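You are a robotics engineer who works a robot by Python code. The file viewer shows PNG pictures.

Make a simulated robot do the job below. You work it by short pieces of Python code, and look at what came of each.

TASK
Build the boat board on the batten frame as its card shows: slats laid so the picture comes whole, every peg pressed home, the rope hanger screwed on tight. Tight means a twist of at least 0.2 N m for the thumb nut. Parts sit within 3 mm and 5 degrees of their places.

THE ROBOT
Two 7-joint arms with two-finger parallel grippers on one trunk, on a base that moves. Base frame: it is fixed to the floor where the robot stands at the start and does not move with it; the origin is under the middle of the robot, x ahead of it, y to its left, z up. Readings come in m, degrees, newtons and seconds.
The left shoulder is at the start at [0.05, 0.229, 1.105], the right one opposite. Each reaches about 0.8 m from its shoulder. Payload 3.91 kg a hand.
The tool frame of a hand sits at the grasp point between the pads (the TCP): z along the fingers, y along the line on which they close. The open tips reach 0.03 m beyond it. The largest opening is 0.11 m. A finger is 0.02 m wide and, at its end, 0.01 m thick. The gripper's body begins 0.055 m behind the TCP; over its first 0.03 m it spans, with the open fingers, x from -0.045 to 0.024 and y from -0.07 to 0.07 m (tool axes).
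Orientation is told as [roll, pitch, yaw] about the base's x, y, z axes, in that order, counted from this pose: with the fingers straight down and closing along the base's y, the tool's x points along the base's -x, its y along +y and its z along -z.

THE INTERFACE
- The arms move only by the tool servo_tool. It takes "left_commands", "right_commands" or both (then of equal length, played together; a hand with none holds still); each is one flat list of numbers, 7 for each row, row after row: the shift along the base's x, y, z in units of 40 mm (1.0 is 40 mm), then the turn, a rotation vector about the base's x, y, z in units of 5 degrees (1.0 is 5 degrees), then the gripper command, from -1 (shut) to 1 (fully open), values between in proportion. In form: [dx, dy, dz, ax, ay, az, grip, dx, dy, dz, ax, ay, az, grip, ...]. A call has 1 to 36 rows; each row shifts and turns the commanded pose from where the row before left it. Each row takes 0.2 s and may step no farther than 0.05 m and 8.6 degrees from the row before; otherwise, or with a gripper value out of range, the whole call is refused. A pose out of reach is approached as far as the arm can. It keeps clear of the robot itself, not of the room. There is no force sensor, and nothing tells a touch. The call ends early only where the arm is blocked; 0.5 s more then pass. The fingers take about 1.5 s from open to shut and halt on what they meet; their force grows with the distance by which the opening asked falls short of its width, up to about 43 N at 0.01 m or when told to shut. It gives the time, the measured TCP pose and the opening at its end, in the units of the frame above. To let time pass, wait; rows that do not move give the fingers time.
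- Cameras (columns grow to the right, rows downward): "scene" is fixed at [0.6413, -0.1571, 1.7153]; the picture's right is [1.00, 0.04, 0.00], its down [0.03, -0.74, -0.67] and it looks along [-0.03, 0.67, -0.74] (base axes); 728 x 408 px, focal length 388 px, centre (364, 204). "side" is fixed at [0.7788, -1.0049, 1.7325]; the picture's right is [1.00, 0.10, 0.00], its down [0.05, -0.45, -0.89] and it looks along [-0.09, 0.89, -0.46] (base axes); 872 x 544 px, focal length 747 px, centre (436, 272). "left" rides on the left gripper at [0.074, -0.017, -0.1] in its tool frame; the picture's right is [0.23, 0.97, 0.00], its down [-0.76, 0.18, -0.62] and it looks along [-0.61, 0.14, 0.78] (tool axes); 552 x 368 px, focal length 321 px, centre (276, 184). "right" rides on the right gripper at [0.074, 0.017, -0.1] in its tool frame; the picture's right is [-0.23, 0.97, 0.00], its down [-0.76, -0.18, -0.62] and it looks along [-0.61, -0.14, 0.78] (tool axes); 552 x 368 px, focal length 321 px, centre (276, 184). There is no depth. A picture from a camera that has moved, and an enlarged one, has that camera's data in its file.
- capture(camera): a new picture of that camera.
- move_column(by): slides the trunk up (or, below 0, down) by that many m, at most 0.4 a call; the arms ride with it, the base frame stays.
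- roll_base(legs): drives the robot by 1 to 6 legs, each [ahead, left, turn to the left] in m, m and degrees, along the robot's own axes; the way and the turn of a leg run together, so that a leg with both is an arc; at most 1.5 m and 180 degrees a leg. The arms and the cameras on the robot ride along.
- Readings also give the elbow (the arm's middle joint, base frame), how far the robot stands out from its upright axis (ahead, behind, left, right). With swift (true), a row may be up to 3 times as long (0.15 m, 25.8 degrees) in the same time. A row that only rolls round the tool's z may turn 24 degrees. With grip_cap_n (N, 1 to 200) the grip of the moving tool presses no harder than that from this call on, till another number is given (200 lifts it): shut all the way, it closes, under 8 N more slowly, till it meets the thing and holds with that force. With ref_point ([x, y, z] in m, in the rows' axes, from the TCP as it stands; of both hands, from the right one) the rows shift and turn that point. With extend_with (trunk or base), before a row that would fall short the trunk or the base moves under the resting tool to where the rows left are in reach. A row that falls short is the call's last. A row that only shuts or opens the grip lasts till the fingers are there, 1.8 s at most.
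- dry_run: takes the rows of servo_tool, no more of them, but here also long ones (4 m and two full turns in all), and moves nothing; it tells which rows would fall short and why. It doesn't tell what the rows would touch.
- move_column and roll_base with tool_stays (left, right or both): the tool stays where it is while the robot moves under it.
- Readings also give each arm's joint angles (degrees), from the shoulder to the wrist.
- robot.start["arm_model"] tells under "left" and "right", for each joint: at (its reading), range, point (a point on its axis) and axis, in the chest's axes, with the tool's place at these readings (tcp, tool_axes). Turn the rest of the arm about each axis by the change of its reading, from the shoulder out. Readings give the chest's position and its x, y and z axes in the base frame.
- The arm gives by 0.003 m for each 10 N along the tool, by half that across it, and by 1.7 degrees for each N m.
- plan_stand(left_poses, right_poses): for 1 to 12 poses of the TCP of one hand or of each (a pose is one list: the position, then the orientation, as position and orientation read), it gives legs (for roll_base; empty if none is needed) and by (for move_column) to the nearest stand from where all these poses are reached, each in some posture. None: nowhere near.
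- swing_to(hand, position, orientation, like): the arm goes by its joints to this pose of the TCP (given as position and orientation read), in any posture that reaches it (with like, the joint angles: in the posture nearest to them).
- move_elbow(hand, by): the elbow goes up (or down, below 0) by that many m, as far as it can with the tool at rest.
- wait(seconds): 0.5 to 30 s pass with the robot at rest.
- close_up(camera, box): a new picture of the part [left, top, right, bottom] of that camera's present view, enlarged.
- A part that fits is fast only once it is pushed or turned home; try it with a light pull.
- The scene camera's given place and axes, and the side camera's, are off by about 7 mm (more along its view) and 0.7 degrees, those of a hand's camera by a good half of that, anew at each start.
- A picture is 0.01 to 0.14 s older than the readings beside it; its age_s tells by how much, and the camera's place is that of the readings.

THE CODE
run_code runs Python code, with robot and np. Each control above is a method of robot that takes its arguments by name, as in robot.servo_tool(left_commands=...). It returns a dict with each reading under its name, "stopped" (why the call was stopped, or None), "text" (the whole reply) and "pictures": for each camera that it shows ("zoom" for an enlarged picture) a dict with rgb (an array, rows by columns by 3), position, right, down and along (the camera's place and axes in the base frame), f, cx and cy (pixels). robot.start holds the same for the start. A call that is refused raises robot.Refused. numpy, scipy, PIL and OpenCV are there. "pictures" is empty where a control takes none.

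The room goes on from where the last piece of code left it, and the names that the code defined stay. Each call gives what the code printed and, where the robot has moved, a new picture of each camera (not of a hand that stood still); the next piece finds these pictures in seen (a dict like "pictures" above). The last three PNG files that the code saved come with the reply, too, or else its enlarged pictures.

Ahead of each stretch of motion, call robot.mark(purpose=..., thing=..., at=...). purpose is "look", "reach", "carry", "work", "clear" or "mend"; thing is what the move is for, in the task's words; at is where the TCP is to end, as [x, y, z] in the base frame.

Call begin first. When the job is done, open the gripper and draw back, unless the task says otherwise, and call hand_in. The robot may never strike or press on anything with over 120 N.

Request:
begin()

```text
The code runs in /workdir/runs/start0.
time_s: 0.0
left_position: [0.3071, 0.408, 1.053]
left_orientation: [0.0, 0.1, 0.0]
left_finger_gap: 0.1101
left_joint angles: [23.7, 102.5, -3.4, 119.5, 110.6, -101.8, 28.6]
left_elbow: [0.0413, 0.5325, 1.169]
right_position: [0.4172, 0.0086, 1.0175]
right_orientation: [0.0, 0.0, 0.0]
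right_finger_gap: 0.1102
right_joint angles: [89.2, 10.8, -70.5, 93.0, -89.7, 109.4, -97.8]
right_elbow: [0.3591, -0.2673, 1.11]
trunk travel left (down, up): [-0.325, 0.178]
robot x, y, heading: [-0.0009, 0.0016, 0.2]
stands out: [0.461, 0.295, 0.599, 0.329]
chest position: [-0.0004, 0.0001, 1.1058]
chest axes: [[1.0, 0.0, 0.0], [0.0, 1.0, 0.0], [0.0, 0.0, 1.0]]
at 0 s; pictures: scene, right, left, side
```

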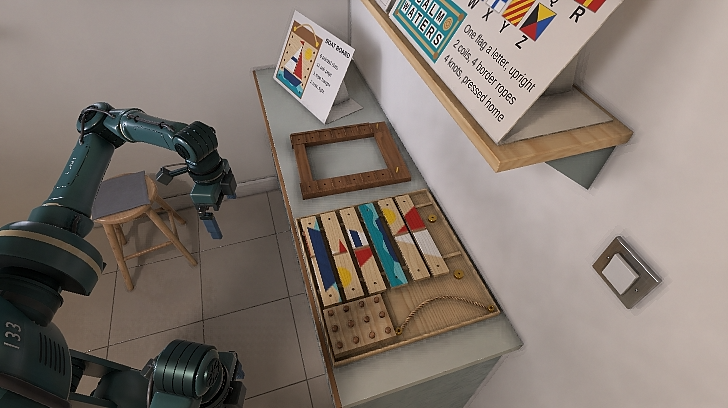

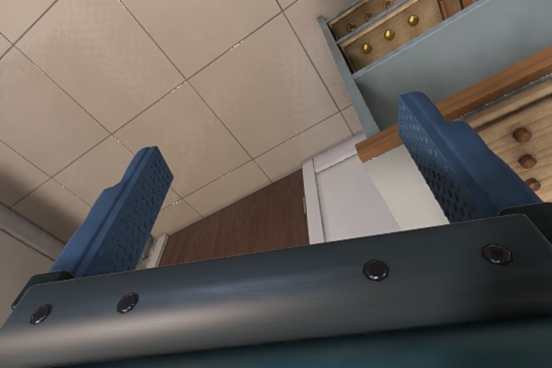

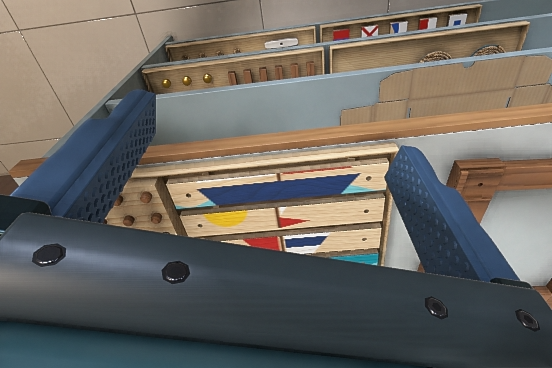

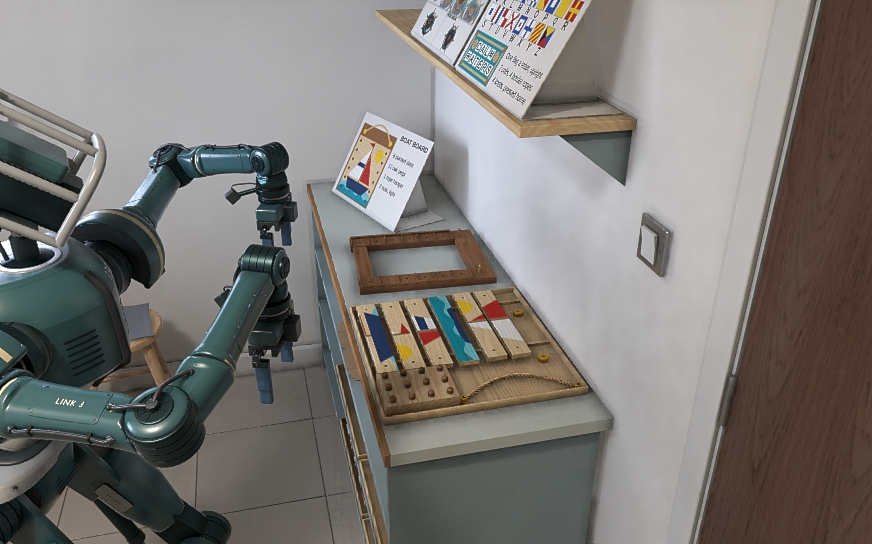

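```python
import json
print({k:(v if k not in('pictures','text') else '...') for k,v in robot.start.items()})
from PIL import Image
def save(p,name):
    Image.fromarray(np.asarray(p['rgb']).astype(np.uint8)).save(name)
r=robot.close_up(camera='side',box=[320,100,450,240]); p=r['pictures']['zoom']; save(p,'a.png'); print({k:(v if k!='rgb' else v.shape) for k,v in p.items()})
r=robot.close_up(camera='scene',box=[260,0,380,130]); p=r['pictures']['zoom']; save(p,'b.png')
r=robot.close_up(camera='scene',box=[280,180,510,370]); p=r['pictures']['zoom']; save(p,'c.png')
```

```text
{'stopped': None, 'text': '...', 'time_s': 0.0, 'left_position': [0.3071, 0.408, 1.053], 'left_orientation': [0.0, 0.1, 0.0], 'left_finger_gap': 0.1101, 'left_joint angles': [23.7, 102.5, -3.4, 119.5, 110.6, -101.8, 28.6], 'left_elbow': [0.0413, 0.5325, 1.169], 'right_position': [0.4172, 0.0086, 1.0175], 'right_orientation': [0.0, 0.0, 0.0], 'right_finger_gap': 0.1102, 'right_joint angles': [89.2, 10.8, -70.5, 93.0, -89.7, 109.4, -97.8], 'right_elbow': [0.3591, -0.2673, 1.11], 'trunk travel left (down, up)': [-0.325, 0.178], 'robot x, y, heading': [-0.0009, 0.0016, 0.2], 'stands out': [0.461, 0.295, 0.599, 0.329], 'chest position': [-0.0004, 0.0001, 1.1058], 'chest axes': [[1.0, 0.0, 0.0], [0.0, 1.0, 0.0], [0.0, 0.0, 1.0]], 'pictures': '...', 'arm_model': {'left': {'at': [23.65, 102.52, -3.43, 119.47, 110.56, -101.79, 28.64], 'range': [[-66.0, 170.0], [-23.0, 147.0], [-147.0, 147.0], [2.0, 144.0], [-164.0, 164.0], [-115.0, 115.0], [-172.0, 172.0]], 'point': [[0.05, 0.1646, 0.0], [0.05, 0.229, 0.0], [0.0419, 0.3198, 0.0185], [0.0418, 0.5319, 0.0685], [0.132, 0.504, 0.095], [0.3073, 0.4083, 0.1367], [0.3073, 0.4083, 0.0817]], 'axis': [[0.0, -1.0, 0.0], [0.916, 0.0, 0.4012], [0.087, -0.9762, -0.1986],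 [0.3361, 0.2164, -0.9166], [-0.8592, 0.469, -0.2043], [-0.4791, -0.8777, 0.0001], [0.0001, 0.0001, 1.0]], 'slides': [False, False, False, False, False, False, False], 'tcp': [0.3073, 0.4083, -0.0533], 'tool_axes': [[-1.0, -0.0001, 0.0001], [-0.0001, 1.0, -0.0001], [-0.0001, -0.0001, -1.0]]}, 'right': {'at': [89.24, 10.77, -70.52, 93.04, -89.72, 109.35, -97.81], 'range': [[-66.0, 170.0], [-23.0, 147.0], [-147.0, 147.0], [2.0, 144.0], [-164.0, 164.0], [-115.0, 115.0], [-172.0, 172.0]], 'point': [[0.05, -0.1646, 0.0], [0.05, -0.229, 0.0], [0.1414, -0.2464, -0.0012], [0.3581, -0.2684, 0.0026], [0.3902, -0.1814, 0.0345], [0.4164, 0.0093, 0.1021], [0.4164, 0.0093, 0.0471]], 'axis': [[0.0, -1.0, 0.0], [-0.0132, 0.0, -0.9999], [0.9823, -0.1869, -0.013], [-0.0498, -0.3277, 0.9435], [0.1283, 0.9347, 0.3314], [-0.9907, 0.1359, 0.0], [0.0, 0.0001, -1.0]], 'slides': [False, False, False, False, False, False, False], 'tcp': [0.4164, 0.0093, -0.0879], 'tool_axes': [[-1.0, 0.0, 0.0], [0.0, 1.0, 0.0001], [0.0, 0.0001, -1.0]]}}}
{'position': array([ 0.7788, -1.0049,  1.7325]), 'right': array([0.9951, 0.0989, 0.    ]), 'down': array([ 0.0451, -0.4537, -0.89  ]), 'along': array([-0.0881,  0.8857, -0.4559]), 'f': 2903.8, 'cx': 634.2, 'cy': 668.3, 'age_s': 0.105, 'rgb': (544, 872, 3)}
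at 0 s; pictures: a.png, b.png, c.png
```

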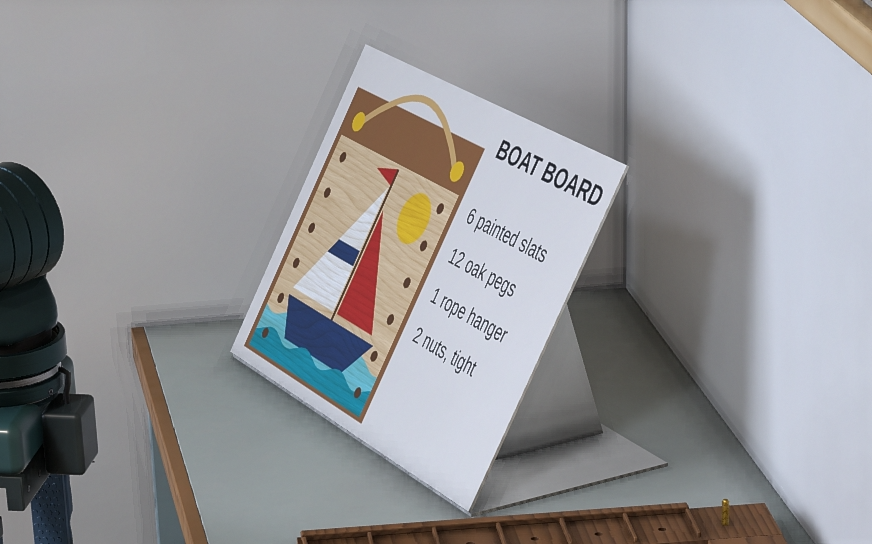

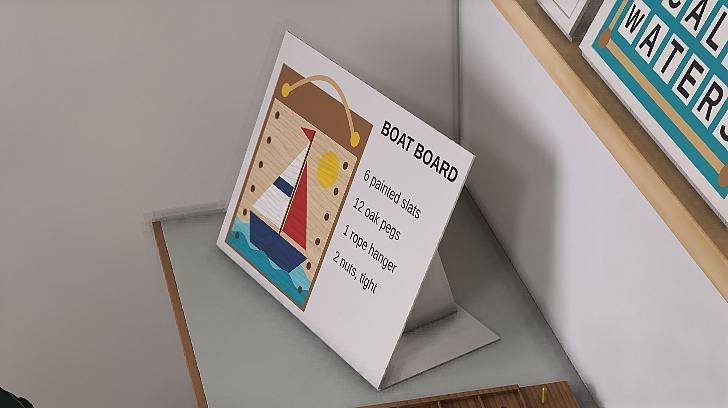

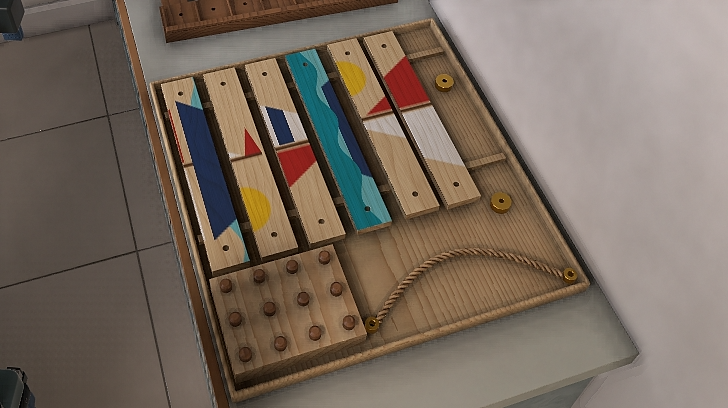

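```python
Z={}
def cu(cam,box,name):
    r=robot.close_up(camera=cam,box=box); p=r['pictures']['zoom']; save(p,name+'.png'); Z[name]=p; return p
cu('scene',[285,115,415,205],'sc_frame')
cu('side',[345,220,500,300],'sd_frame')
cu('side',[345,280,595,430],'sd_tray')
```

```text
at 0 s; pictures: sc_frame.png, sd_frame.png, sd_tray.png
```

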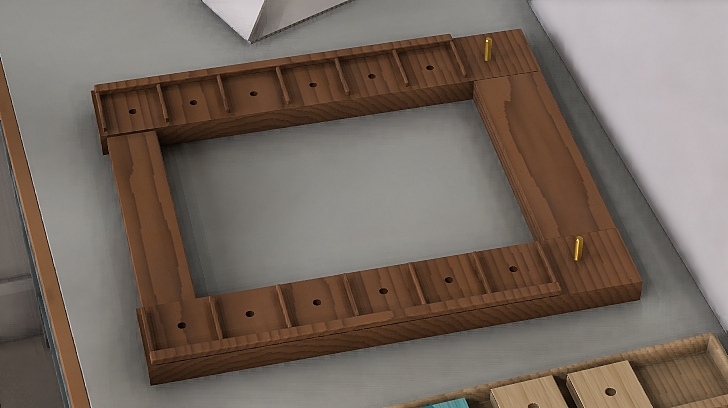

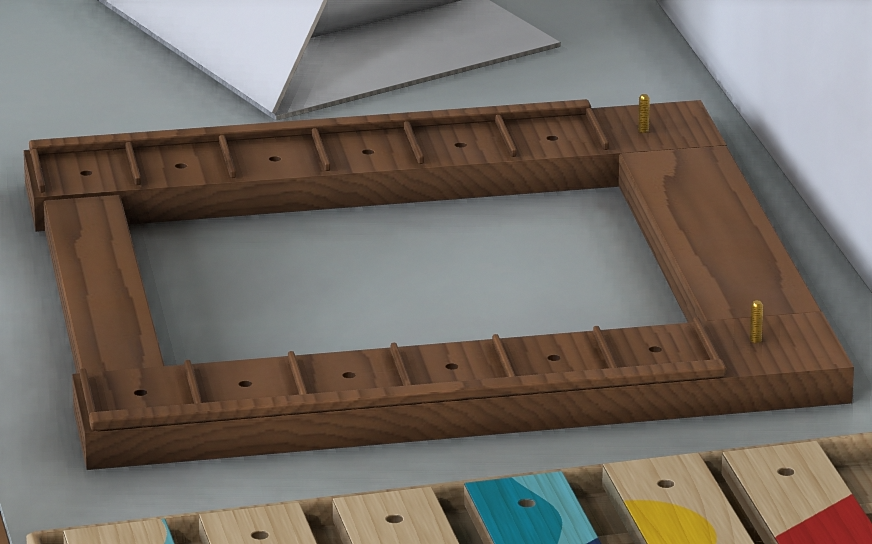

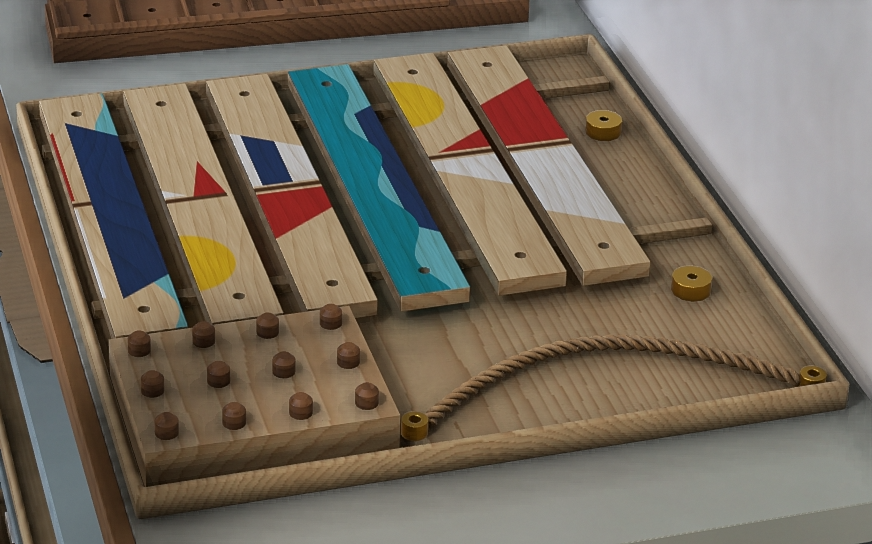

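```python
cu('scene',[310,285,420,365],'sc_pegs')
cu('side',[365,355,485,425],'sd_pegs')
cu('side',[450,340,595,420],'sd_rope')
print({k:(v if k!='rgb' else v.shape) for k,v in Z['sc_pegs'].items()})
for k,p in robot.start['pictures'].items(): print(k,{k:(v if k!='rgb' else v.shape) for k,v in p.items()})
```

```text
{'position': array([ 0.6413, -0.1571,  1.7153]), 'right': array([0.9993, 0.0373, 0.    ]), 'down': array([ 0.0276, -0.7397, -0.6724]), 'along': array([-0.0251,  0.6719, -0.7402]), 'f': 1981.1, 'cx': 358.9, 'cy': -413.1, 'age_s': 0.053, 'rgb': (408, 728, 3)}
scene {'position': array([ 0.6413, -0.1571,  1.7153]), 'right': array([0.9993, 0.0373, 0.    ]), 'down': array([ 0.0276, -0.7397, -0.6724]), 'along': array([-0.0251,  0.6719, -0.7402]), 'f': 388.4, 'cx': 364.0, 'cy': 204.0, 'age_s': 0.053, 'rgb': (408, 728, 3)}
right {'position': array([0.3425, 0.0255, 1.1189]), 'right': array([ 0.228 ,  0.9736, -0.    ]), 'down': array([ 0.7618, -0.1784,  0.6227]), 'along': array([ 0.6063, -0.142 , -0.7825]), 'f': 321.3, 'cx': 276.0, 'cy': 184.0, 'age_s': 0.038, 'rgb': (368, 552, 3)}
left {'position': array([0.235 , 0.3902, 1.151 ]), 'right': array([-2.266e-01,  9.740e-01,  8.000e-04]), 'down': array([0.7614, 0.1767, 0.6237]), 'along': array([ 0.6073,  0.1419, -0.7816]), 'f': 321.3, 'cx': 276.0, 'cy': 184.0, 'age_s': 0.043, 'rgb': (368, 552, 3)}
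side {'position': array([ 0.7788, -1.0049,  1.7325]), 'right': array([0.9951, 0.0989, 0.    ]), 'down': array([ 0.0451, -0.4537, -0.89  ]), 'along': array([-0.0881,  0.8857, -0.4559]), 'f': 747.3, 'cx': 436.0, 'cy': 272.0, 'age_s': 0.105, 'rgb': (544, 872, 3)}
at 0 s; pictures: sc_pegs.png, sd_pegs.png, sd_rope.png
```

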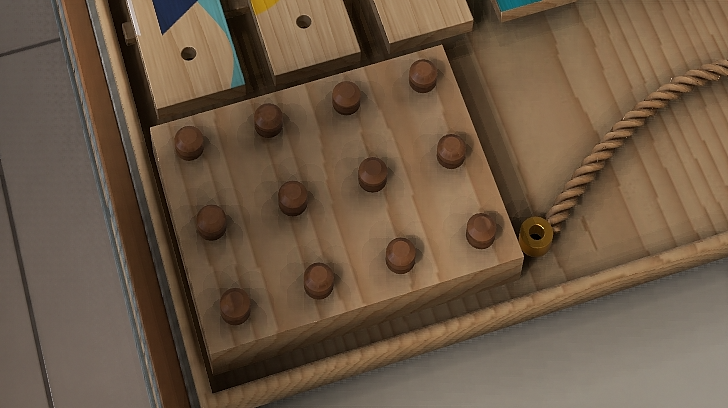

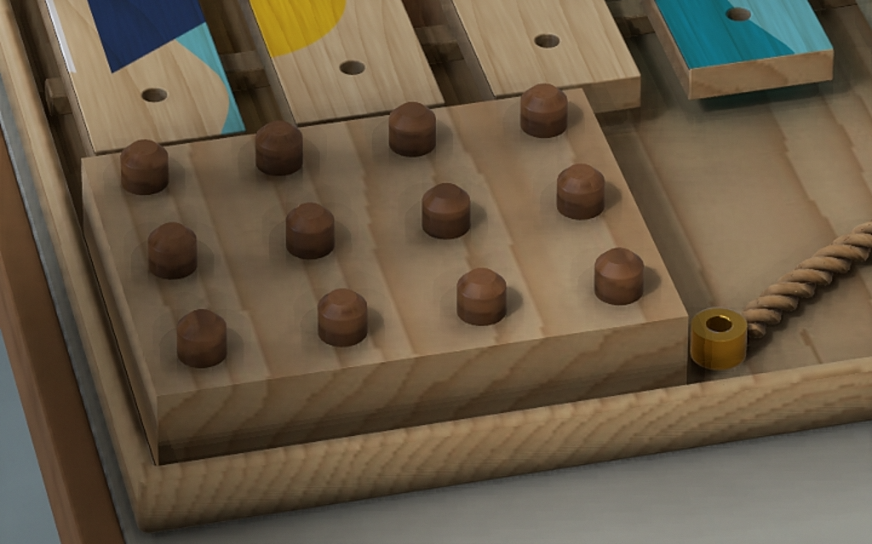

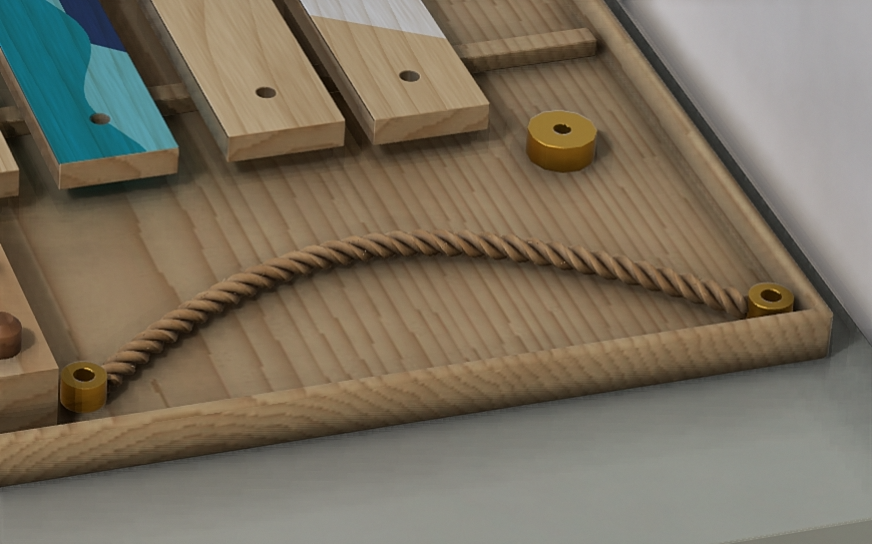

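```python
def ray(p,uv):
    d=np.array(p['along'])+np.array(p['right'])*(uv[0]-p['cx'])/p['f']+np.array(p['down'])*(uv[1]-p['cy'])/p['f']
    return np.array(p['position'],float), d/np.linalg.norm(d)
def proj(p,X):
    d=np.asarray(X,float)-np.array(p['position']); z=d@np.array(p['along'])
    return np.stack([p['cx']+p['f']*(d@np.array(p['right']))/z, p['cy']+p['f']*(d@np.array(p['down']))/z],-1)
def tri(obs):
    A=np.zeros((3,3));b=np.zeros(3);R=[]
    for p,uv in obs:
        o,d=ray(p,uv);M=np.eye(3)-np.outer(d,d);A+=M;b+=M@o;R.append((o,M))
    X=np.linalg.solve(A,b); return X,[np.linalg.norm(M@(X-o)) for o,M in R]
def onz(p,uv,z):
    o,d=ray(p,uv); return o+d*(z-o[2])/d[2]
np.set_printoptions(precision=4,suppress=True,linewidth=160)
scF=[(132,111),(193,102),(253,93),(313,85),(371,76),(430,67),(181,325),(249,313),(316,302),(383,291),(449,280),(513,269),(489,39),(579,238),(488,60),(577,261)]
sdF=[(85,173),(180,166),(274,159),(367,152),(460,145),(552,138),(140,392),(245,384),(348,375),(451,366),(553,358),(655,349),(643,96),(757,302),(644,131),(756,341)]
for a,b in zip(scF,sdF):
    X,e=tri([(Z['sc_frame'],a),(Z['sd_frame'],b)]);print(X,np.round(e,4))
cu('scene',[295,190,450,265],'sc_slatA')
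cu('scene',[305,245,470,315],'sc_slatB')
cu('left',[160,150,400,260],'l0_slat')
```

```text
[0.348  1.013  0.7826] [0.0004 0.0004]
[0.3976 1.0269 0.7826] [0.0007 0.0007]
[0.4469 1.0409 0.7827] [0.0009 0.0009]
[0.4968 1.0512 0.7845] [0.0015 0.0015]
[0.5458 1.0656 0.7844] [0.0013 0.0013]
[0.5954 1.0791 0.7849] [0.0019 0.0019]
[0.4243 0.7554 0.789 ] [0.0002 0.0002]
[0.4729 0.7712 0.7876] [0.0003 0.0003]
[0.5218 0.7836 0.7886] [0.0007 0.0007]
[0.571  0.796  0.7897] [0.0011 0.0011]
[0.62   0.8096 0.7898] [0.0015 0.0015]
[0.6687 0.8228 0.7904] [0.0013 0.0013]
[0.6449 1.0887 0.8082] [0.0027 0.0027]
[0.7176 0.8351 0.8126] [0.0015 0.0015]
[0.6452 1.0862 0.7883] [0.002 0.002]
[0.7175 0.8302 0.7936] [0.0011 0.0011]
at 0 s; pictures: sc_slatA.png, sc_slatB.png, l0_slat.png
```

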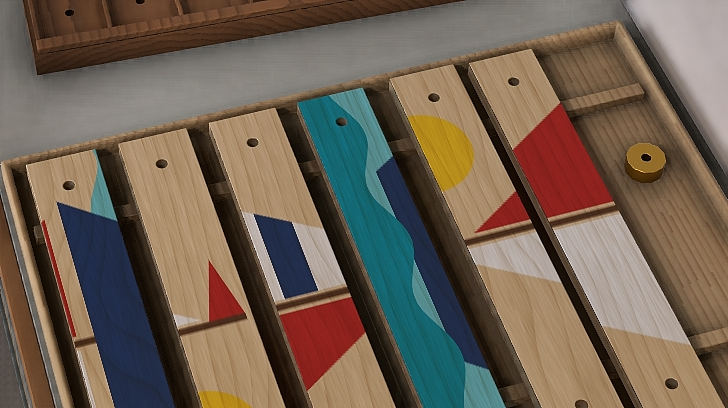

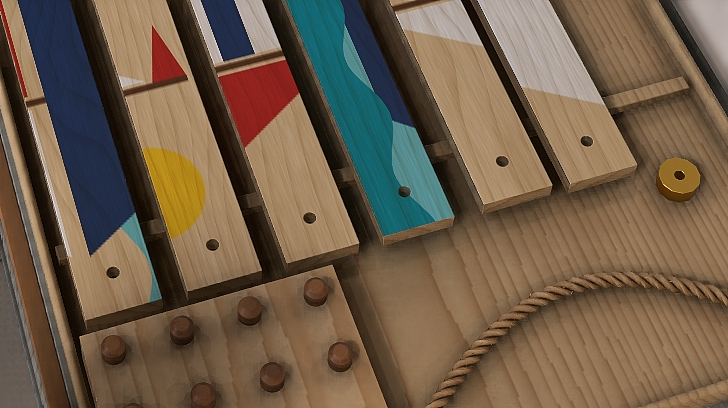

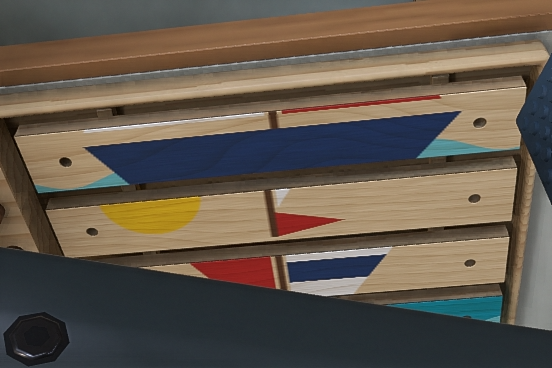

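```python
import cv2
def refine(p,uv,r=9,show=False):
    im=np.asarray(p['rgb']).astype(float).sum(2)
    u,v=int(round(uv[0])),int(round(uv[1]))
    w=im[max(v-r,0):v+r+1,max(u-r,0):u+r+1]
    bg=np.median(np.r_[w[0],w[-1],w[:,0],w[:,-1]]); 
    lo=np.percentile(w,5)
    m=(w<bg-0.35*(bg-lo)).astype(np.uint8)
    n,lab,st,ce=cv2.connectedComponentsWithStats(m)
    k=1+np.argmax(st[1:,4])
    return (ce[k][0]+max(u-r,0)+0.5,ce[k][1]+max(v-r,0)+0.5)
sdS=[(76,113),(161,103),(244,93),(327,83),(412,72),(487,64),(143,309),(238,295),(332,283),(424,270),(520,255),(603,245)]
scS=[('sc_slatA',x) for x in [(68,185),(161,163),(252,142),(341,121),(433,97),(513,81)]]+[('sc_slatB',x) for x in [(112,272),(212,244),(309,218),(404,191),(502,161),(586,141)]]
SH=[]
for (n,a),b in zip(scS,sdS):
    a2=refine(Z[n],a);b2=refine(Z['sd_tray'],b)
    X,e=tri([(Z[n],a2),(Z['sd_tray'],b2)]);SH.append(X);print(np.round(a2,1),np.round(b2,1),X,np.round(e,4))
SH=np.array(SH)
print(np.linalg.norm(SH[:6]-SH[6:],axis=1), np.degrees(np.arctan2(*(SH[:6]-SH[6:])[:,[1,0]].T))-90)
scP=[(189,139),(268,116),(346,94),(423,71),(210,219),(292,195),(372,171),(451,147),(234,302),(318,277),(400,252),(481,227)]
sdP=[(144,150),(279,131),(412,112),(544,94),(172,233),(310,213),(446,193),(580,174),(202,320),(343,299),(482,278),(619,258)]
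for a,b in zip(scP,sdP):
    X,e=tri([(Z['sc_pegs'],a),(Z['sd_pegs'],b)]);print('peg',X,np.round(e,4))
print('eye',tri([(Z['sc_pegs'],(537,232)),(Z['sd_pegs'],(719,323))]))
print('nut',tri([(Z['sc_slatA'],(646,157)),(Z['sd_tray'],(604,119))]),tri([(Z['sc_slatB'],(679,175)),(Z['sd_rope'],(562,129))]))
for k,uv in zip([0,1,2,6,7],[(479,122),(474,198),(469,263),(65,161),(92,232)]):
    print(k,proj(Z['l0_slat'],SH[k]),refine(Z['l0_slat'],uv), onz(Z['l0_slat'],uv,SH[k][2]))
```

```text
[ 68.8 185.6] [ 76.5 114.1] [0.447  0.5894 0.7972] [0.0003 0.0003]
[161.7 163.8] [161.  103.8] [0.5054 0.6098 0.7974] [0.0006 0.0006]
[252.5 142.5] [244.2  93.7] [0.5636 0.6302 0.7976] [0.0008 0.0008]
[340.4 122.1] [325.7  83.8] [0.6212 0.65   0.798 ] [0.0009 0.0009]
[433.9  97.7] [412.5  72. ] [0.6835 0.6742 0.798 ] [0.0013 0.0013]
[513.6  81.7] [487.   64.6] [0.7377 0.6904 0.7984] [0.0014 0.0014]
[113.  272.6] [143.8 309.3] [0.5346 0.3465 0.7998] [0.0003 0.0003]
[212.5 245. ] [238.9 296.1] [0.5925 0.3671 0.7999] [0.0004 0.0004]
[309.7 218.2] [332.2 283.1] [0.6504 0.3874 0.8002] [0.0006 0.0006]
[403.3 192.8] [422.3 270.5] [0.7073 0.4069 0.8008] [0.0009 0.0009]
[502.4 161.4] [520.4 255. ] [0.7696 0.432  0.8004] [0.0009 0.0009]
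[586.8 141.2] [603.6 245.6] [0.8236 0.449  0.8003] [0.0009 0.0009]
[0.2582 0.258  0.2578 0.2579 0.2571 0.2563] [19.8259 19.7575 19.687  19.5105 19.5813 19.5821]
peg [0.5414 0.2894 0.8199] [0.0003 0.0003]
peg [0.5791 0.303  0.8197] [0.0002 0.0002]
peg [0.6169 0.3161 0.8201] [0.0003 0.0003]
peg [0.6547 0.3306 0.8193] [0.0004 0.0004]
peg [0.5557 0.2489 0.8204] [0. 0.]
peg [0.5936 0.2622 0.8205] [0.0001 0.0001]
peg [0.6313 0.2758 0.8205] [0.0001 0.0001]
peg [0.669  0.2899 0.82  ] [0.0004 0.0004]
peg [0.5702 0.2096 0.8201] [0.0001 0.0001]
peg [0.6081 0.2226 0.8204] [0. 0.]
peg [0.6458 0.2359 0.8206] [0. 0.]
peg [0.6835 0.2496 0.8203] [0.0002 0.0002]
eye (array([0.7118, 0.2612, 0.7913]), [np.float64(0.0004938622006793181), np.float64(0.0004938622006792691)])
nut (array([0.8245, 0.6336, 0.7897]), [np.float64(0.0013075657646546461), np.float64(0.001307565764654616)]) (array([0.8811, 0.4321, 0.7911]), [np.float64(0.0007118562424458648), np.float64(0.0007118562424456836)])
0 [515.0576  94.7594] (np.float64(479.8173076923077), np.float64(122.6826923076923)) [0.4706 0.5768 0.7972]
1 [505.466  173.4312] (np.float64(474.51190476190476), np.float64(198.47619047619048)) [0.53   0.5988 0.7974]
2 [497.2519 240.2716] (np.float64(470.0074626865672), np.float64(263.05223880597015)) [0.5897 0.6203 0.7976]
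6 [ 84.999  137.9544] (np.float64(65.54301075268818), np.float64(162.03763440860214)) [0.5561 0.3357 0.7998]
7 [109.6254 210.1234] (np.float64(92.12666666666667), np.float64(231.80666666666667)) [0.616  0.3574 0.7999]
at 0 s; pictures: none, as the robot has not moved
```

```python
cu('scene',[170,180,270,250],'sc_lf')
cu('side',[230,190,330,260],'sd_lf')
cu('side',[220,330,330,415],'sd_rf')
def tips(pos,gap=0.11):
    pos=np.array(pos);return [pos+[sx*0.01,sy*(gap/2+o),-0.03] for sy in(-1,1) for o in (0,0.01) for sx in (-1,1)]
for n,k in [('sc_lf','left'),('sd_lf','left'),('sd_rf','right')]:
    print(n,np.round(proj(Z[n],np.array(tips(robot.start[k+'_position']))),1).tolist())
```

```text
sc_lf [[351.6, 346.1], [403.6, 347.7], [344.0, 367.3], [396.3, 368.9], [428.7, 133.4], [476.5, 134.7], [435.1, 115.7], [482.6, 117.0]]
sd_lf [[370.8, 613.8], [443.1, 617.1], [359.8, 630.6], [432.6, 633.9], [483.4, 441.2], [551.6, 444.1], [493.0, 426.5], [560.9, 429.4]]
sd_rf [[389.5, 456.7], [466.0, 461.5], [377.8, 480.7], [454.8, 485.5], [508.6, 214.6], [579.6, 218.6], [518.5, 194.3], [589.0, 198.3]]
at 0 s; pictures: sc_lf.png, sd_lf.png, sd_rf.png
```

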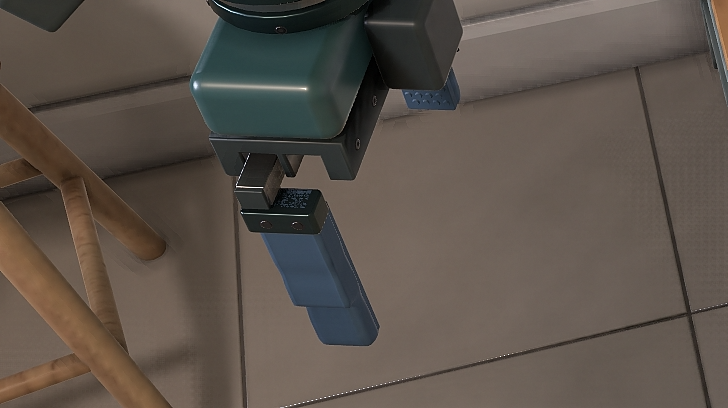

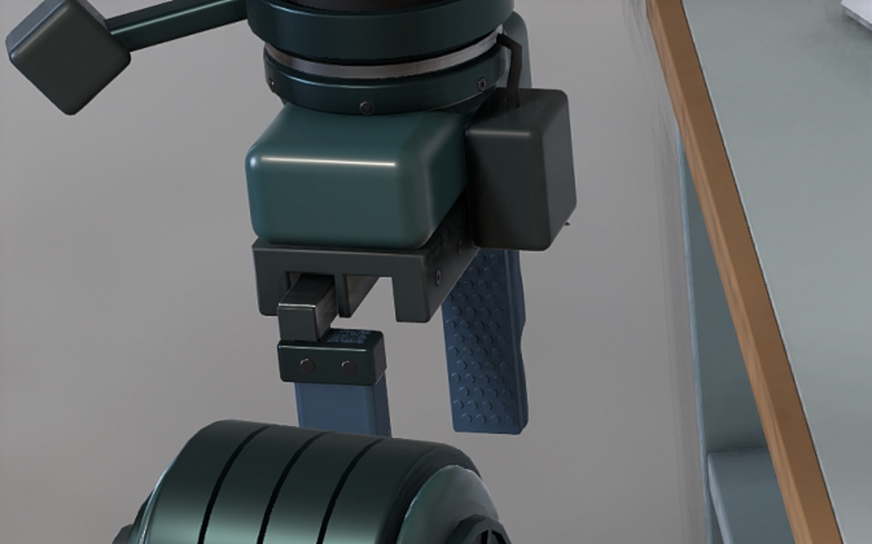

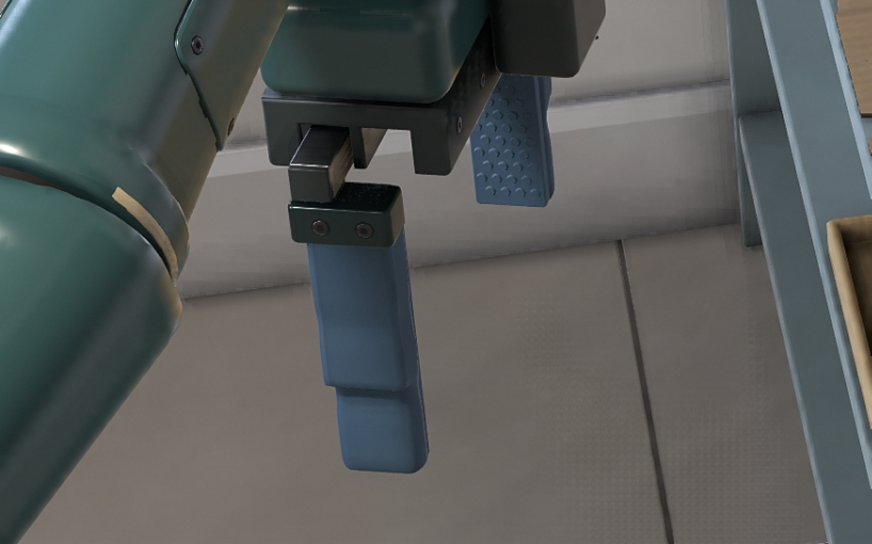

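```python
from scipy.spatial.transform import Rotation as Rot
from scipy.optimize import least_squares
CAL={c:np.zeros(6) for c in ['scene','side','left','right']}
def cam_of(n): return {'sc':'scene','sd':'side','l':'left','r':'right'}[n.split('_')[0].rstrip('0123456789')]
def corr(p,c,v=None):
    v=CAL[c] if v is None else v
    R=np.array([p['right'],p['down'],p['along']],float).T
    U,_,Vt=np.linalg.svd(R);R=U@Vt
    R2=R@Rot.from_rotvec(v[:3]).as_matrix()
    return dict(position=np.array(p['position'])+R@v[3:],right=R2[:,0],down=R2[:,1],along=R2[:,2],f=p['f'],cx=p['cx'],cy=p['cy'])
def C(n): return corr(Z[n],cam_of(n))
OBS=[] # (picture, point, uv, sigma px)
def add(n,pt,uv,s=1.0,ref=0):
    if ref: uv=refine(Z[n],uv,ref)
    OBS.append((n,pt,np.array(uv,float),s))
for i,(a,b) in enumerate(zip(scF,sdF)):
    if i<12:
        add('sc_frame',f'F{i}',a,0.7,7); add('sd_frame',f'F{i}',b,0.7,8)
    else:
        add('sc_frame',f'F{i}',a,2); add('sd_frame',f'F{i}',b,2)
for i,((n,a),b) in enumerate(zip(scS,sdS)):
    s=2.5 if i in(3,9) else 0.7
    add(n,f'S{i}',a,s,9); add('sd_tray',f'S{i}',b,s,9)
for k,uv in zip([0,1,2,6,7],[(479,122),(474,198),(469,263),(65,161),(92,232)]): add('l0_slat',f'S{k}',uv,1.0,9)
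for i,(a,b) in enumerate(zip(scP,sdP)):
    add('sc_pegs',f'P{i}',a,2.5); add('sd_pegs',f'P{i}',b,2.5)
add('sc_pegs','E0',(537,232),1.5); add('sd_pegs','E0',(719,323),1.5)
add('sc_slatA','N0',(646,157));add('sd_tray','N0',(604,119));add('sc_slatB','N1',(679,175));add('sd_rope','N1',(562,129))
KN={}
lp=np.array([0.3070,0.4082,1.0528]);rp=np.array([0.4166,0.009,1.0177])
KN['lfa']=lp+[-0.01,0.055,-0.03];KN['lfb']=lp+[0.01,0.055,-0.03];KN['rfa']=rp+[-0.01,0.055,-0.03];KN['rfb']=rp+[0.01,0.055,-0.03]
add('sc_lf','lfa',(406,108),2.5);add('sc_lf','lfb',(453,110),2.5);add('sd_lf','lfa',(452,431),3);add('sd_lf','lfb',(521,434),3);add('sd_rf','rfa',(476,203),3);add('sd_rf','rfb',(547,207),3)
PT={}
def extra(P):
    r=[]
    for g in ([f'F{i}' for i in range(12)],[f'S{i}' for i in range(12)],[f'P{i}' for i in range(12)],['N0','N1']):
        z=np.array([P[k][2] for k in g]); r+=list((z-z.mean())/0.0002)
    d=np.array([np.linalg.norm(P[f'{a}{i}']-P[f'{a}{i+6}']) for a in 'FS' for i in range(6)]); r+=list((d-d.mean())/0.0002)
    return r
def BA(verbose=True):
    names=sorted({o[1] for o in OBS if o[1] not in KN})
    for k in names:
        if k not in PT:
            PT[k]=tri([(C(o[0]),o[2]) for o in OBS if o[1]==k])[0]
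    cams=list(CAL); pics=sorted({o[0] for o in OBS})
    grp={n:[o for o in OBS if o[0]==n] for n in pics}
    x0=np.r_[np.concatenate([CAL[c] for c in cams]),np.concatenate([PT[k] for k in names])]
    pri={c:np.array([np.radians(0.45)]*3+[0.004,0.004,0.008])*(1 if c in('scene','side') else 0.6) for c in cams}
    def un(x):
        P=dict(KN);P.update({k:x[24+3*i:27+3*i] for i,k in enumerate(names)});return {c:x[6*i:6*i+6] for i,c in enumerate(cams)},P
    def f(x,det=False):
        cv,P=un(x);r=[]
        for n in pics:
            p=corr(Z[n],cam_of(n),cv[cam_of(n)]);g=grp[n]
            e=proj(p,np.array([P[o[1]] for o in g]))-np.array([o[2] for o in g])
            if det: print(n,'rms',np.sqrt((e**2).mean()).round(2),'max',np.abs(e).max().round(1))
            r+=list((e/np.array([o[3] for o in g])[:,None]).ravel())
        for c in cams: r+=list(cv[c]/pri[c])
        return np.array(r+extra(P))
    s=least_squares(f,x0,x_scale=0.001,loss='soft_l1',f_scale=2)
    cv,P=un(s.x);CAL.update({c:v.copy() for c,v in cv.items()});PT.update({k:P[k].copy() for k in names})
    cov=np.linalg.inv(s.jac.T@s.jac);sd=np.sqrt(np.diag(cov))
    if verbose:
        f(s.x,True)
        for c in cams: print(c,np.degrees(CAL[c][:3]).round(2),(CAL[c][3:]*1000).round(1))
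        for i,k in enumerate(names): print(k,PT[k],(sd[24+3*i:27+3*i]*1000).round(1))
BA()
print(np.linalg.norm(PT['F0']-PT['F6']),np.linalg.norm(PT['F0']-PT['F5'])/5,np.linalg.norm(PT['F14']-PT['F15']))
cu('side',[0,380,300,544],'sd_base')
```

```text
l0_slat rms 0.16 max 0.3
sc_frame rms 0.26 max 0.9
sc_lf rms 0.63 max 1.1
sc_pegs rms 0.4 max 0.8
sc_slatA rms 0.11 max 0.2
sc_slatB rms 0.19 max 0.5
sd_frame rms 0.17 max 0.6
sd_lf rms 0.85 max 1.3
sd_pegs rms 0.28 max 0.5
sd_rf rms 0.42 max 0.6
sd_rope rms 0.15 max 0.2
sd_tray rms 0.15 max 0.5
scene [-0.44  0.48 -0.45] [0.  0.4 1.9]
side [-0.08  0.24 -0.21] [ 2.7 -0.4 -2.3]
left [ 0.25 -0.17  0.05] [-1.2 -1.7 -1.2]
right [ 0. -0. -0.] [-0.  0. -0.]
E0 [0.7222 0.2516 0.7964] [1.4 2.4 1.9]
F0 [0.3693 0.9674 0.8004] [1.4 3.3 1.8]
F1 [0.4172 0.9816 0.8004] [1.4 3.4 1.8]
F10 [0.6323 0.7841 0.8004] [1.3 3.2 1.8]
F11 [0.6803 0.7982 0.8004] [1.4 3.4 1.8]
F12 [0.6568 1.0512 0.8218] [1.9 9.  4.6]
F13 [0.7281 0.8115 0.8219] [1.7 6.2 3.7]
F14 [0.6575 1.0489 0.8022] [1.9 8.9 4.7]
F15 [0.7283 0.8067 0.8032] [1.7 6.2 3.8]
F2 [0.4653 0.9957 0.8004] [1.4 3.5 1.8]
F3 [0.5131 1.0099 0.8004] [1.4 3.6 1.8]
F4 [0.5611 1.024  0.8004] [1.5 3.7 1.8]
F5 [0.6091 1.0381 0.8004] [1.6 3.9 1.9]
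F6 [0.4409 0.7276 0.8003] [1.1 2.7 1.8]
F7 [0.4887 0.7418 0.8004] [1.1 2.8 1.8]
F8 [0.5366 0.7559 0.8004] [1.2 3.  1.8]
F9 [0.5845 0.77   0.8004] [1.3 3.1 1.8]
N0 [0.834  0.6183 0.7965] [1.7 3.2 2. ]
N1 [0.8906 0.4215 0.7965] [1.8 2.8 2. ]
P0 [0.5531 0.2783 0.8252] [1.1 2.1 1.5]
P1 [0.5906 0.2919 0.8252] [1.2 2.2 1.5]
P10 [0.6566 0.2267 0.8252] [1.3 2.2 1.5]
P11 [0.694  0.2402 0.8252] [1.4 2.3 1.5]
P2 [0.628  0.3053 0.8252] [1.2 2.3 1.5]
P3 [0.6655 0.319  0.8252] [1.3 2.3 1.5]
P4 [0.5672 0.2388 0.8252] [1.1 2.1 1.5]
P5 [0.6048 0.2523 0.8252] [1.2 2.2 1.5]
P6 [0.6422 0.266  0.8252] [1.3 2.2 1.5]
P7 [0.6796 0.2796 0.8252] [1.3 2.3 1.5]
P8 [0.5816 0.1997 0.8252] [1.2 2.1 1.5]
P9 [0.6192 0.2131 0.8252] [1.2 2.1 1.5]
S0 [0.4616 0.569  0.8061] [1.  2.2 1.5]
S1 [0.5189 0.5898 0.8061] [1.1 2.3 1.5]
S10 [0.7796 0.4201 0.8061] [1.5 2.4 1.5]
S11 [0.8332 0.4372 0.8061] [1.6 2.6 1.6]
S2 [0.5762 0.6105 0.8061] [1.1 2.4 1.5]
S3 [0.633  0.6308 0.8061] [1.7 2.8 1.5]
S4 [0.6944 0.6554 0.8061] [1.4 2.7 1.5]
S5 [0.748  0.6724 0.8061] [1.5 2.9 1.5]
S6 [0.5469 0.3338 0.8061] [1.  1.9 1.5]
S7 [0.6042 0.3545 0.8061] [1.1 2.  1.5]
S8 [0.6614 0.3752 0.8061] [1.2 2.1 1.5]
S9 [0.7178 0.3954 0.8061] [1.7 2.5 1.5]
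0.25024497125052264 0.04998355907641798 0.25237420988204845
at 0 s; pictures: sd_base.png
```

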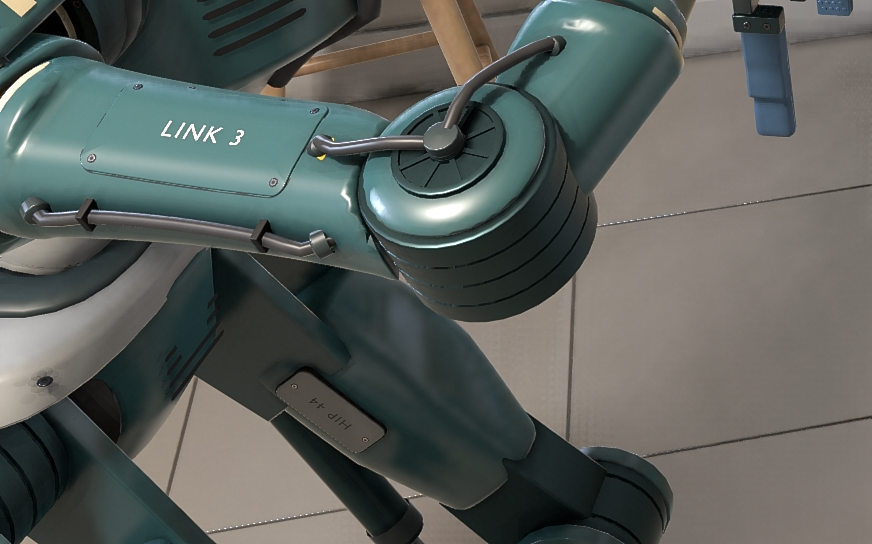

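```python
Z['sc_0']=robot.start['pictures']['scene'];Z['sd_0']=robot.start['pictures']['side'];Z['l0_0']=robot.start['pictures']['left'];Z['r0_0']=robot.start['pictures']['right']
def T2(a,b,na='sc_0',nb='sd_0'):
    X,e=tri([(C(na),a),(C(nb),b)]);return X,np.round(e[0],4)
print('top near front',T2((338,408),(388,467)))
print('top near back',T2((523,345),(612,417)))
print('top far front',T2((253,69),(307,182)))
print('shelf front near top',T2((500,146),(523,122)),'back',T2((633,133),(636,119)))
print('bracket low',T2((587,190),(625,185)))
print('switch',T2((627,272),(655,243)))
print('card low r',T2((325,125),(394,232)),'top r',T2((355,49),(434,142)),'top l',T2((295,10),(367,112)),'low l',T2((273,78),(332,191)))
print('stool',T2((148,172),(149,303)))
for y in (0.08,0.12,0.16,0.2):
    o,d=ray(C('sd_0'),(232,528));print('knee',o+d*(y-o[1])/d[1])
for uv in [(130,290),(195,264),(183,222)]: print('stool foot',onz(C('sc_0'),uv,0))
uF=PT['F5']+PT['F11']-PT['F0']-PT['F6'];print('frame yaw',np.degrees(np.arctan2(uF[1],uF[0])))
for i in range(6):
    d=PT[f'S{i}']-PT[f'S{i+6}'];print(i,(PT[f'S{i}']+PT[f'S{i+6}'])/2,np.degrees(np.arctan2(d[1],d[0]))-90)
print('E1',onz(C('sd_rope'),(771,295),0.7964),'E0',PT['E0'])
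cu('scene',[0,250,260,408],'sc_base')
```

```text
top near front (array([0.5859, 0.0857, 0.7434]), np.float64(0.0018))
top near back (array([1.0241, 0.2329, 0.7843]), np.float64(0.0007))
top far front (array([0.0775, 1.4819, 0.7879]), np.float64(0.0007))
shelf front near top (array([0.8108, 0.2545, 1.3796]), np.float64(0.0011)) back (array([1.0049, 0.2941, 1.3793]), np.float64(0.0001))
bracket low (array([1.0018, 0.3063, 1.2524]), np.float64(0.0014))
switch (array([1.0451, 0.1842, 1.1957]), np.float64(0.0003))
card low r (array([0.4541, 1.0731, 0.7912]), np.float64(0.0001)) top r (array([0.5664, 1.1799, 1.048 ]), np.float64(0.0002)) top l (array([0.2982, 1.5183, 1.041 ]), np.float64(0.0006)) low l (array([0.182 , 1.4195, 0.7818]), np.float64(0.0))
stool (array([-0.4017,  1.1185,  0.4598]), np.float64(0.0064))
knee [0.2581 0.08   0.5545]
knee [0.2389 0.12   0.5111]
knee [0.2196 0.16   0.4677]
knee [0.2003 0.2    0.4243]
stool foot [-0.5214  0.756   0.    ]
stool foot [-0.2538  0.9184  0.    ]
stool foot [-0.4121  1.191   0.    ]
frame yaw 16.421911110660762
0 [0.5042 0.4514 0.8061] 19.92419131570061
1 [0.5615 0.4722 0.8061] 19.913376201967864
2 [0.6188 0.4928 0.8061] 19.898339499143503
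3 [0.6754 0.5131 0.8061] 19.814866155365124
4 [0.737  0.5378 0.8061] 19.902636683642484
5 [0.7906 0.5548 0.8061] 19.903955909688378
E1 [0.9612 0.3231 0.7964] E0 [0.7222 0.2516 0.7964]
at 0 s; pictures: sc_base.png
```

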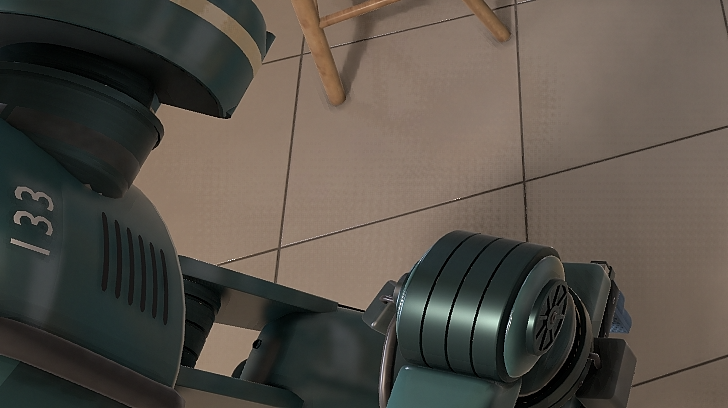

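```python
cu('side',[352,265,422,300],'sd_fA')
cu('side',[440,255,510,292],'sd_fB')
cu('side',[342,228,412,262],'sd_fC')
print(Z['sd_fA']['f'])
```

```text
9309.4
at 0 s; pictures: sd_fA.png, sd_fB.png, sd_fC.png
```

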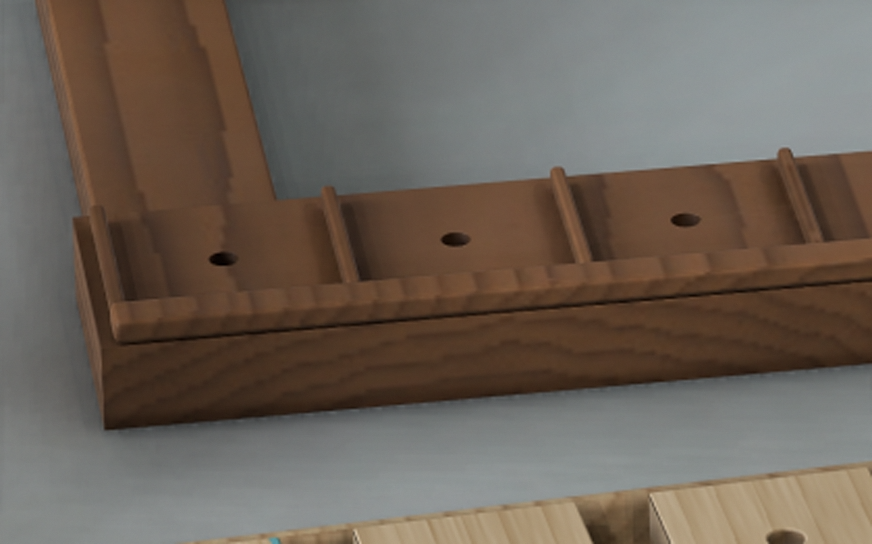

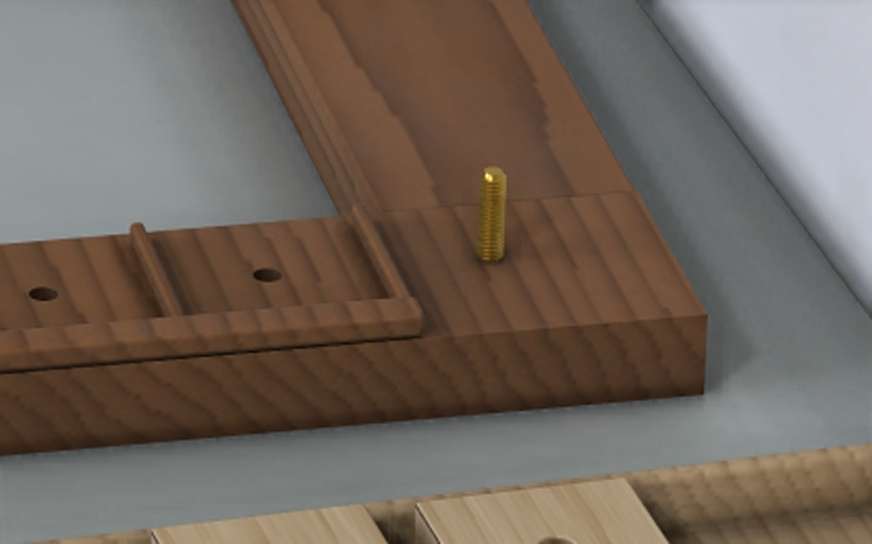

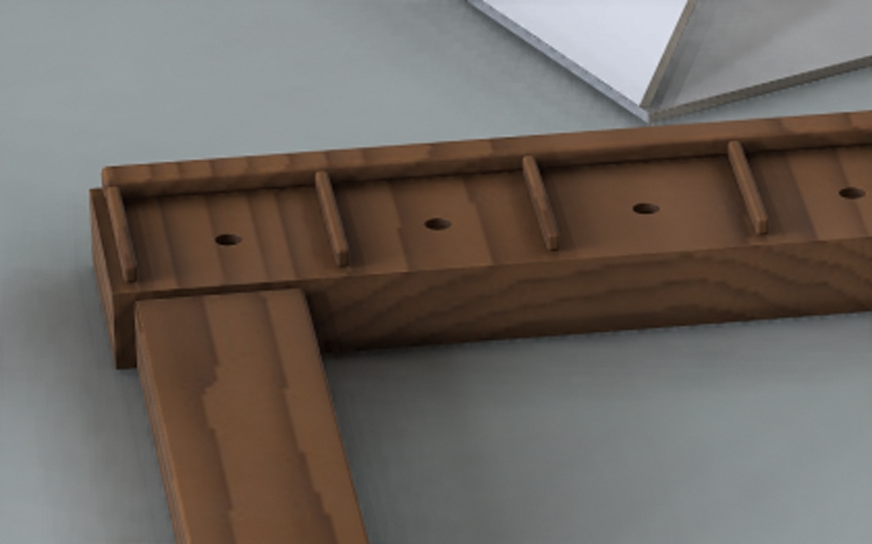

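```python
thT=np.radians(19.9);uT=np.array([np.cos(thT),np.sin(thT),0]);vT=np.array([-uT[1],uT[0],0])
thF=np.radians(16.42);uF=np.array([np.cos(thF),np.sin(thF),0]);vF=np.array([-uF[1],uF[0],0])
def rel(X,O,u,v): d=X-O;return np.round(1000*np.array([d@u,d@v,d[2]]),1)
zs=0.8061
for n,uv,k in [('sd_rope',(231,140),'S10'),('sd_rope',(344,121),'S10'),('sd_rope',(376,122),'S11'),('sd_rope',(488,104),'S11'),('sd_rope',(59,166),'S9'),('sd_rope',(177,149),'S9'),('sc_slatA',(26,166),'S0'),('sc_slatA',(95,149),'S0'),('sc_slatA',(119,143),'S1'),('sc_slatA',(186,128),'S1')]:
    print(k,rel(onz(C(n),uv,zs),PT[k],uT,vT))
def height(n,top,bot,ztop):
    X=onz(C(n),top,ztop); hs=np.linspace(0,0.06,601); e=[np.linalg.norm(proj(C(n),X-[0,0,h])-bot) for h in hs]; return hs[np.argmin(e)]
print('slat thick',height('sd_rope',(177,149),(178,172),zs),height('sd_rope',(488,104),(488,128),zs))
print('frame thick',height('sd_fB',(707,316),(704,393),0.8004))
print('stud',height('sd_fB',(493,171),(490,256),0.822))
print('nut h',height('sd_rope',(597,128),(595,155),0.7965),'d',np.linalg.norm(onz(C('sd_rope'),(528,130),0.7965)-onz(C('sd_rope'),(597,128),0.7965)))
print('eye h',height('sd_pegs',(746,323),(746,353),0.7965),'d',np.linalg.norm(onz(C('sd_pegs'),(691,323),0.7965)-onz(C('sd_pegs'),(747,323),0.7965)),'hole',np.linalg.norm(onz(C('sd_pegs'),(706,323),0.7965)-onz(C('sd_pegs'),(732,323),0.7965)))
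print('peg h',height('sd_pegs',(482,278),(482,308),0.8252),'d',np.linalg.norm(onz(C('sd_pegs'),(457,295),0.82)-onz(C('sd_pegs'),(507,295),0.82)))
print('block corner',T2((523,257),(688,318),'sc_pegs','sd_pegs'),T2((443,45),(581,89),'sc_pegs','sd_pegs'),T2((151,127),(82,158),'sc_pegs','sd_pegs'))
print('block h',height('sd_pegs',(688,318),(687,384),0.814))
for n,uv,z in [('sd_fC',(106,188),0.8004),('sd_fC',(260,180),0.8004),('sd_fC',(113,292),0.8004),('sd_fC',(260,163),0.8054),('sd_fC',(322,174),0.8054),('sd_fC',(342,256),0.8054),('sd_fC',(113,189),0.8054)]:
    print(uv,rel(onz(C(n),uv,z),PT['F0'],uF,vF))
for n,uv,z in [('sd_fA',(104,345),0.8004),('sd_fA',(250,292),0.8054),('sd_fA',(328,188),0.8054),('sd_fA',(96,209),0.8054),('sd_fA',(210,259),0.8004),('sd_fA',(238,258),0.8004),('sd_fB',(707,316),0.8004),('sd_fB',(490,256),0.8004)]:
    print(uv,rel(onz(C(n),uv,z),PT['F6'],uF,vF))
print('tray rim',onz(C('sd_rope'),(829,310),0.80),height('sd_rope',(831,312),(828,357),0.80), onz(C('sd_rope'),(828,357),0.78))
for uv in [(388,460),(307,182)]: X=onz(C('sd_0'),uv,0.78);print('edge',X,X@uT,X@vT)
X=onz(C('sd_0'),(612,417),0.78);print('back',X,X@uT,X@vT)
for k in ['F0','F5','F6','F11','F14','F15','S0','S6','S5','S11','P0','P11','N0','N1','E0']: print(k,round(PT[k]@uT,3),round(PT[k]@vT,3))
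```

```text
S10 [-22.6 -27.3   0. ]
S10 [ 22.1 -25.3   0. ]
S11 [-22.8 -26.6   0. ]
S11 [ 22.  -25.2   0. ]
S9 [-22.4 -26.1   0. ]
S9 [ 22.8 -25.9   0. ]
S0 [-22.7  23.9   0. ]
S0 [22.8 24.8  0. ]
S1 [-22.1  25.1   0. ]
S1 [22.8 24.7  0. ]
slat thick 0.0101 0.0107
frame thick 0.018899999999999997
stud 0.0209
nut h 0.0121 d 0.026105931017620265
eye h 0.010499999999999999 d 0.015962708060478684 hole 0.0074112573025906054
peg h 0.010299999999999998 d 0.013990667716704116
block corner (array([0.7142, 0.2323, 0.8118]), np.float64(0.0001)) (array([0.6752, 0.3407, 0.8128]), np.float64(0.0004)) (array([0.5328, 0.2898, 0.8129]), np.float64(0.0002))
block h 0.022899999999999997
(106, 188) [-25.8  34.8  -0. ]
(260, 180) [11.  32.9 -0. ]
(113, 292) [-29.3 -23.9  -0. ]
(260, 163) [11.1 31.7  5. ]
(322, 174) [25.1 22.8  5. ]
(342, 256) [ 24.7 -24.3   5. ]
(113, 189) [-24.9  23.    5. ]
(104, 345) [-29.1 -34.    0.1]
(250, 292) [  2.8 -25.3   5.1]
(328, 188) [24.8 19.1  5.1]
(96, 209) [-25.4  18.3   5.1]
(210, 259) [-3.   0.5  0.1]
(238, 258) [ 3.  -0.1  0.1]
(707, 316) [339.2 -35.8   0.1]
(490, 256) [299.7   0.3   0.1]
tray rim [0.9801 0.3111 0.8   ] 0.0192 [0.9817 0.311  0.78  ]
edge [0.5919 0.0643 0.78  ] 0.5784675525284828 -0.14098782574902452
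edge [0.0708 1.5031 0.78  ] 0.5781810864608213 1.3892513629561214
back [1.0245 0.2379 0.78  ] 1.0443071713251122 -0.12498257281232777
F0 0.677 0.784
F5 0.926 0.769
F6 0.662 0.534
F11 0.911 0.519
F14 0.975 0.762
F15 0.959 0.511
S0 0.628 0.378
S6 0.628 0.128
S5 0.932 0.378
S11 0.932 0.127
P0 0.615 0.073
P11 0.734 -0.01
N0 0.995 0.297
N1 0.981 0.093
E0 0.765 -0.009
at 0 s; pictures: none, as the robot has not moved
```

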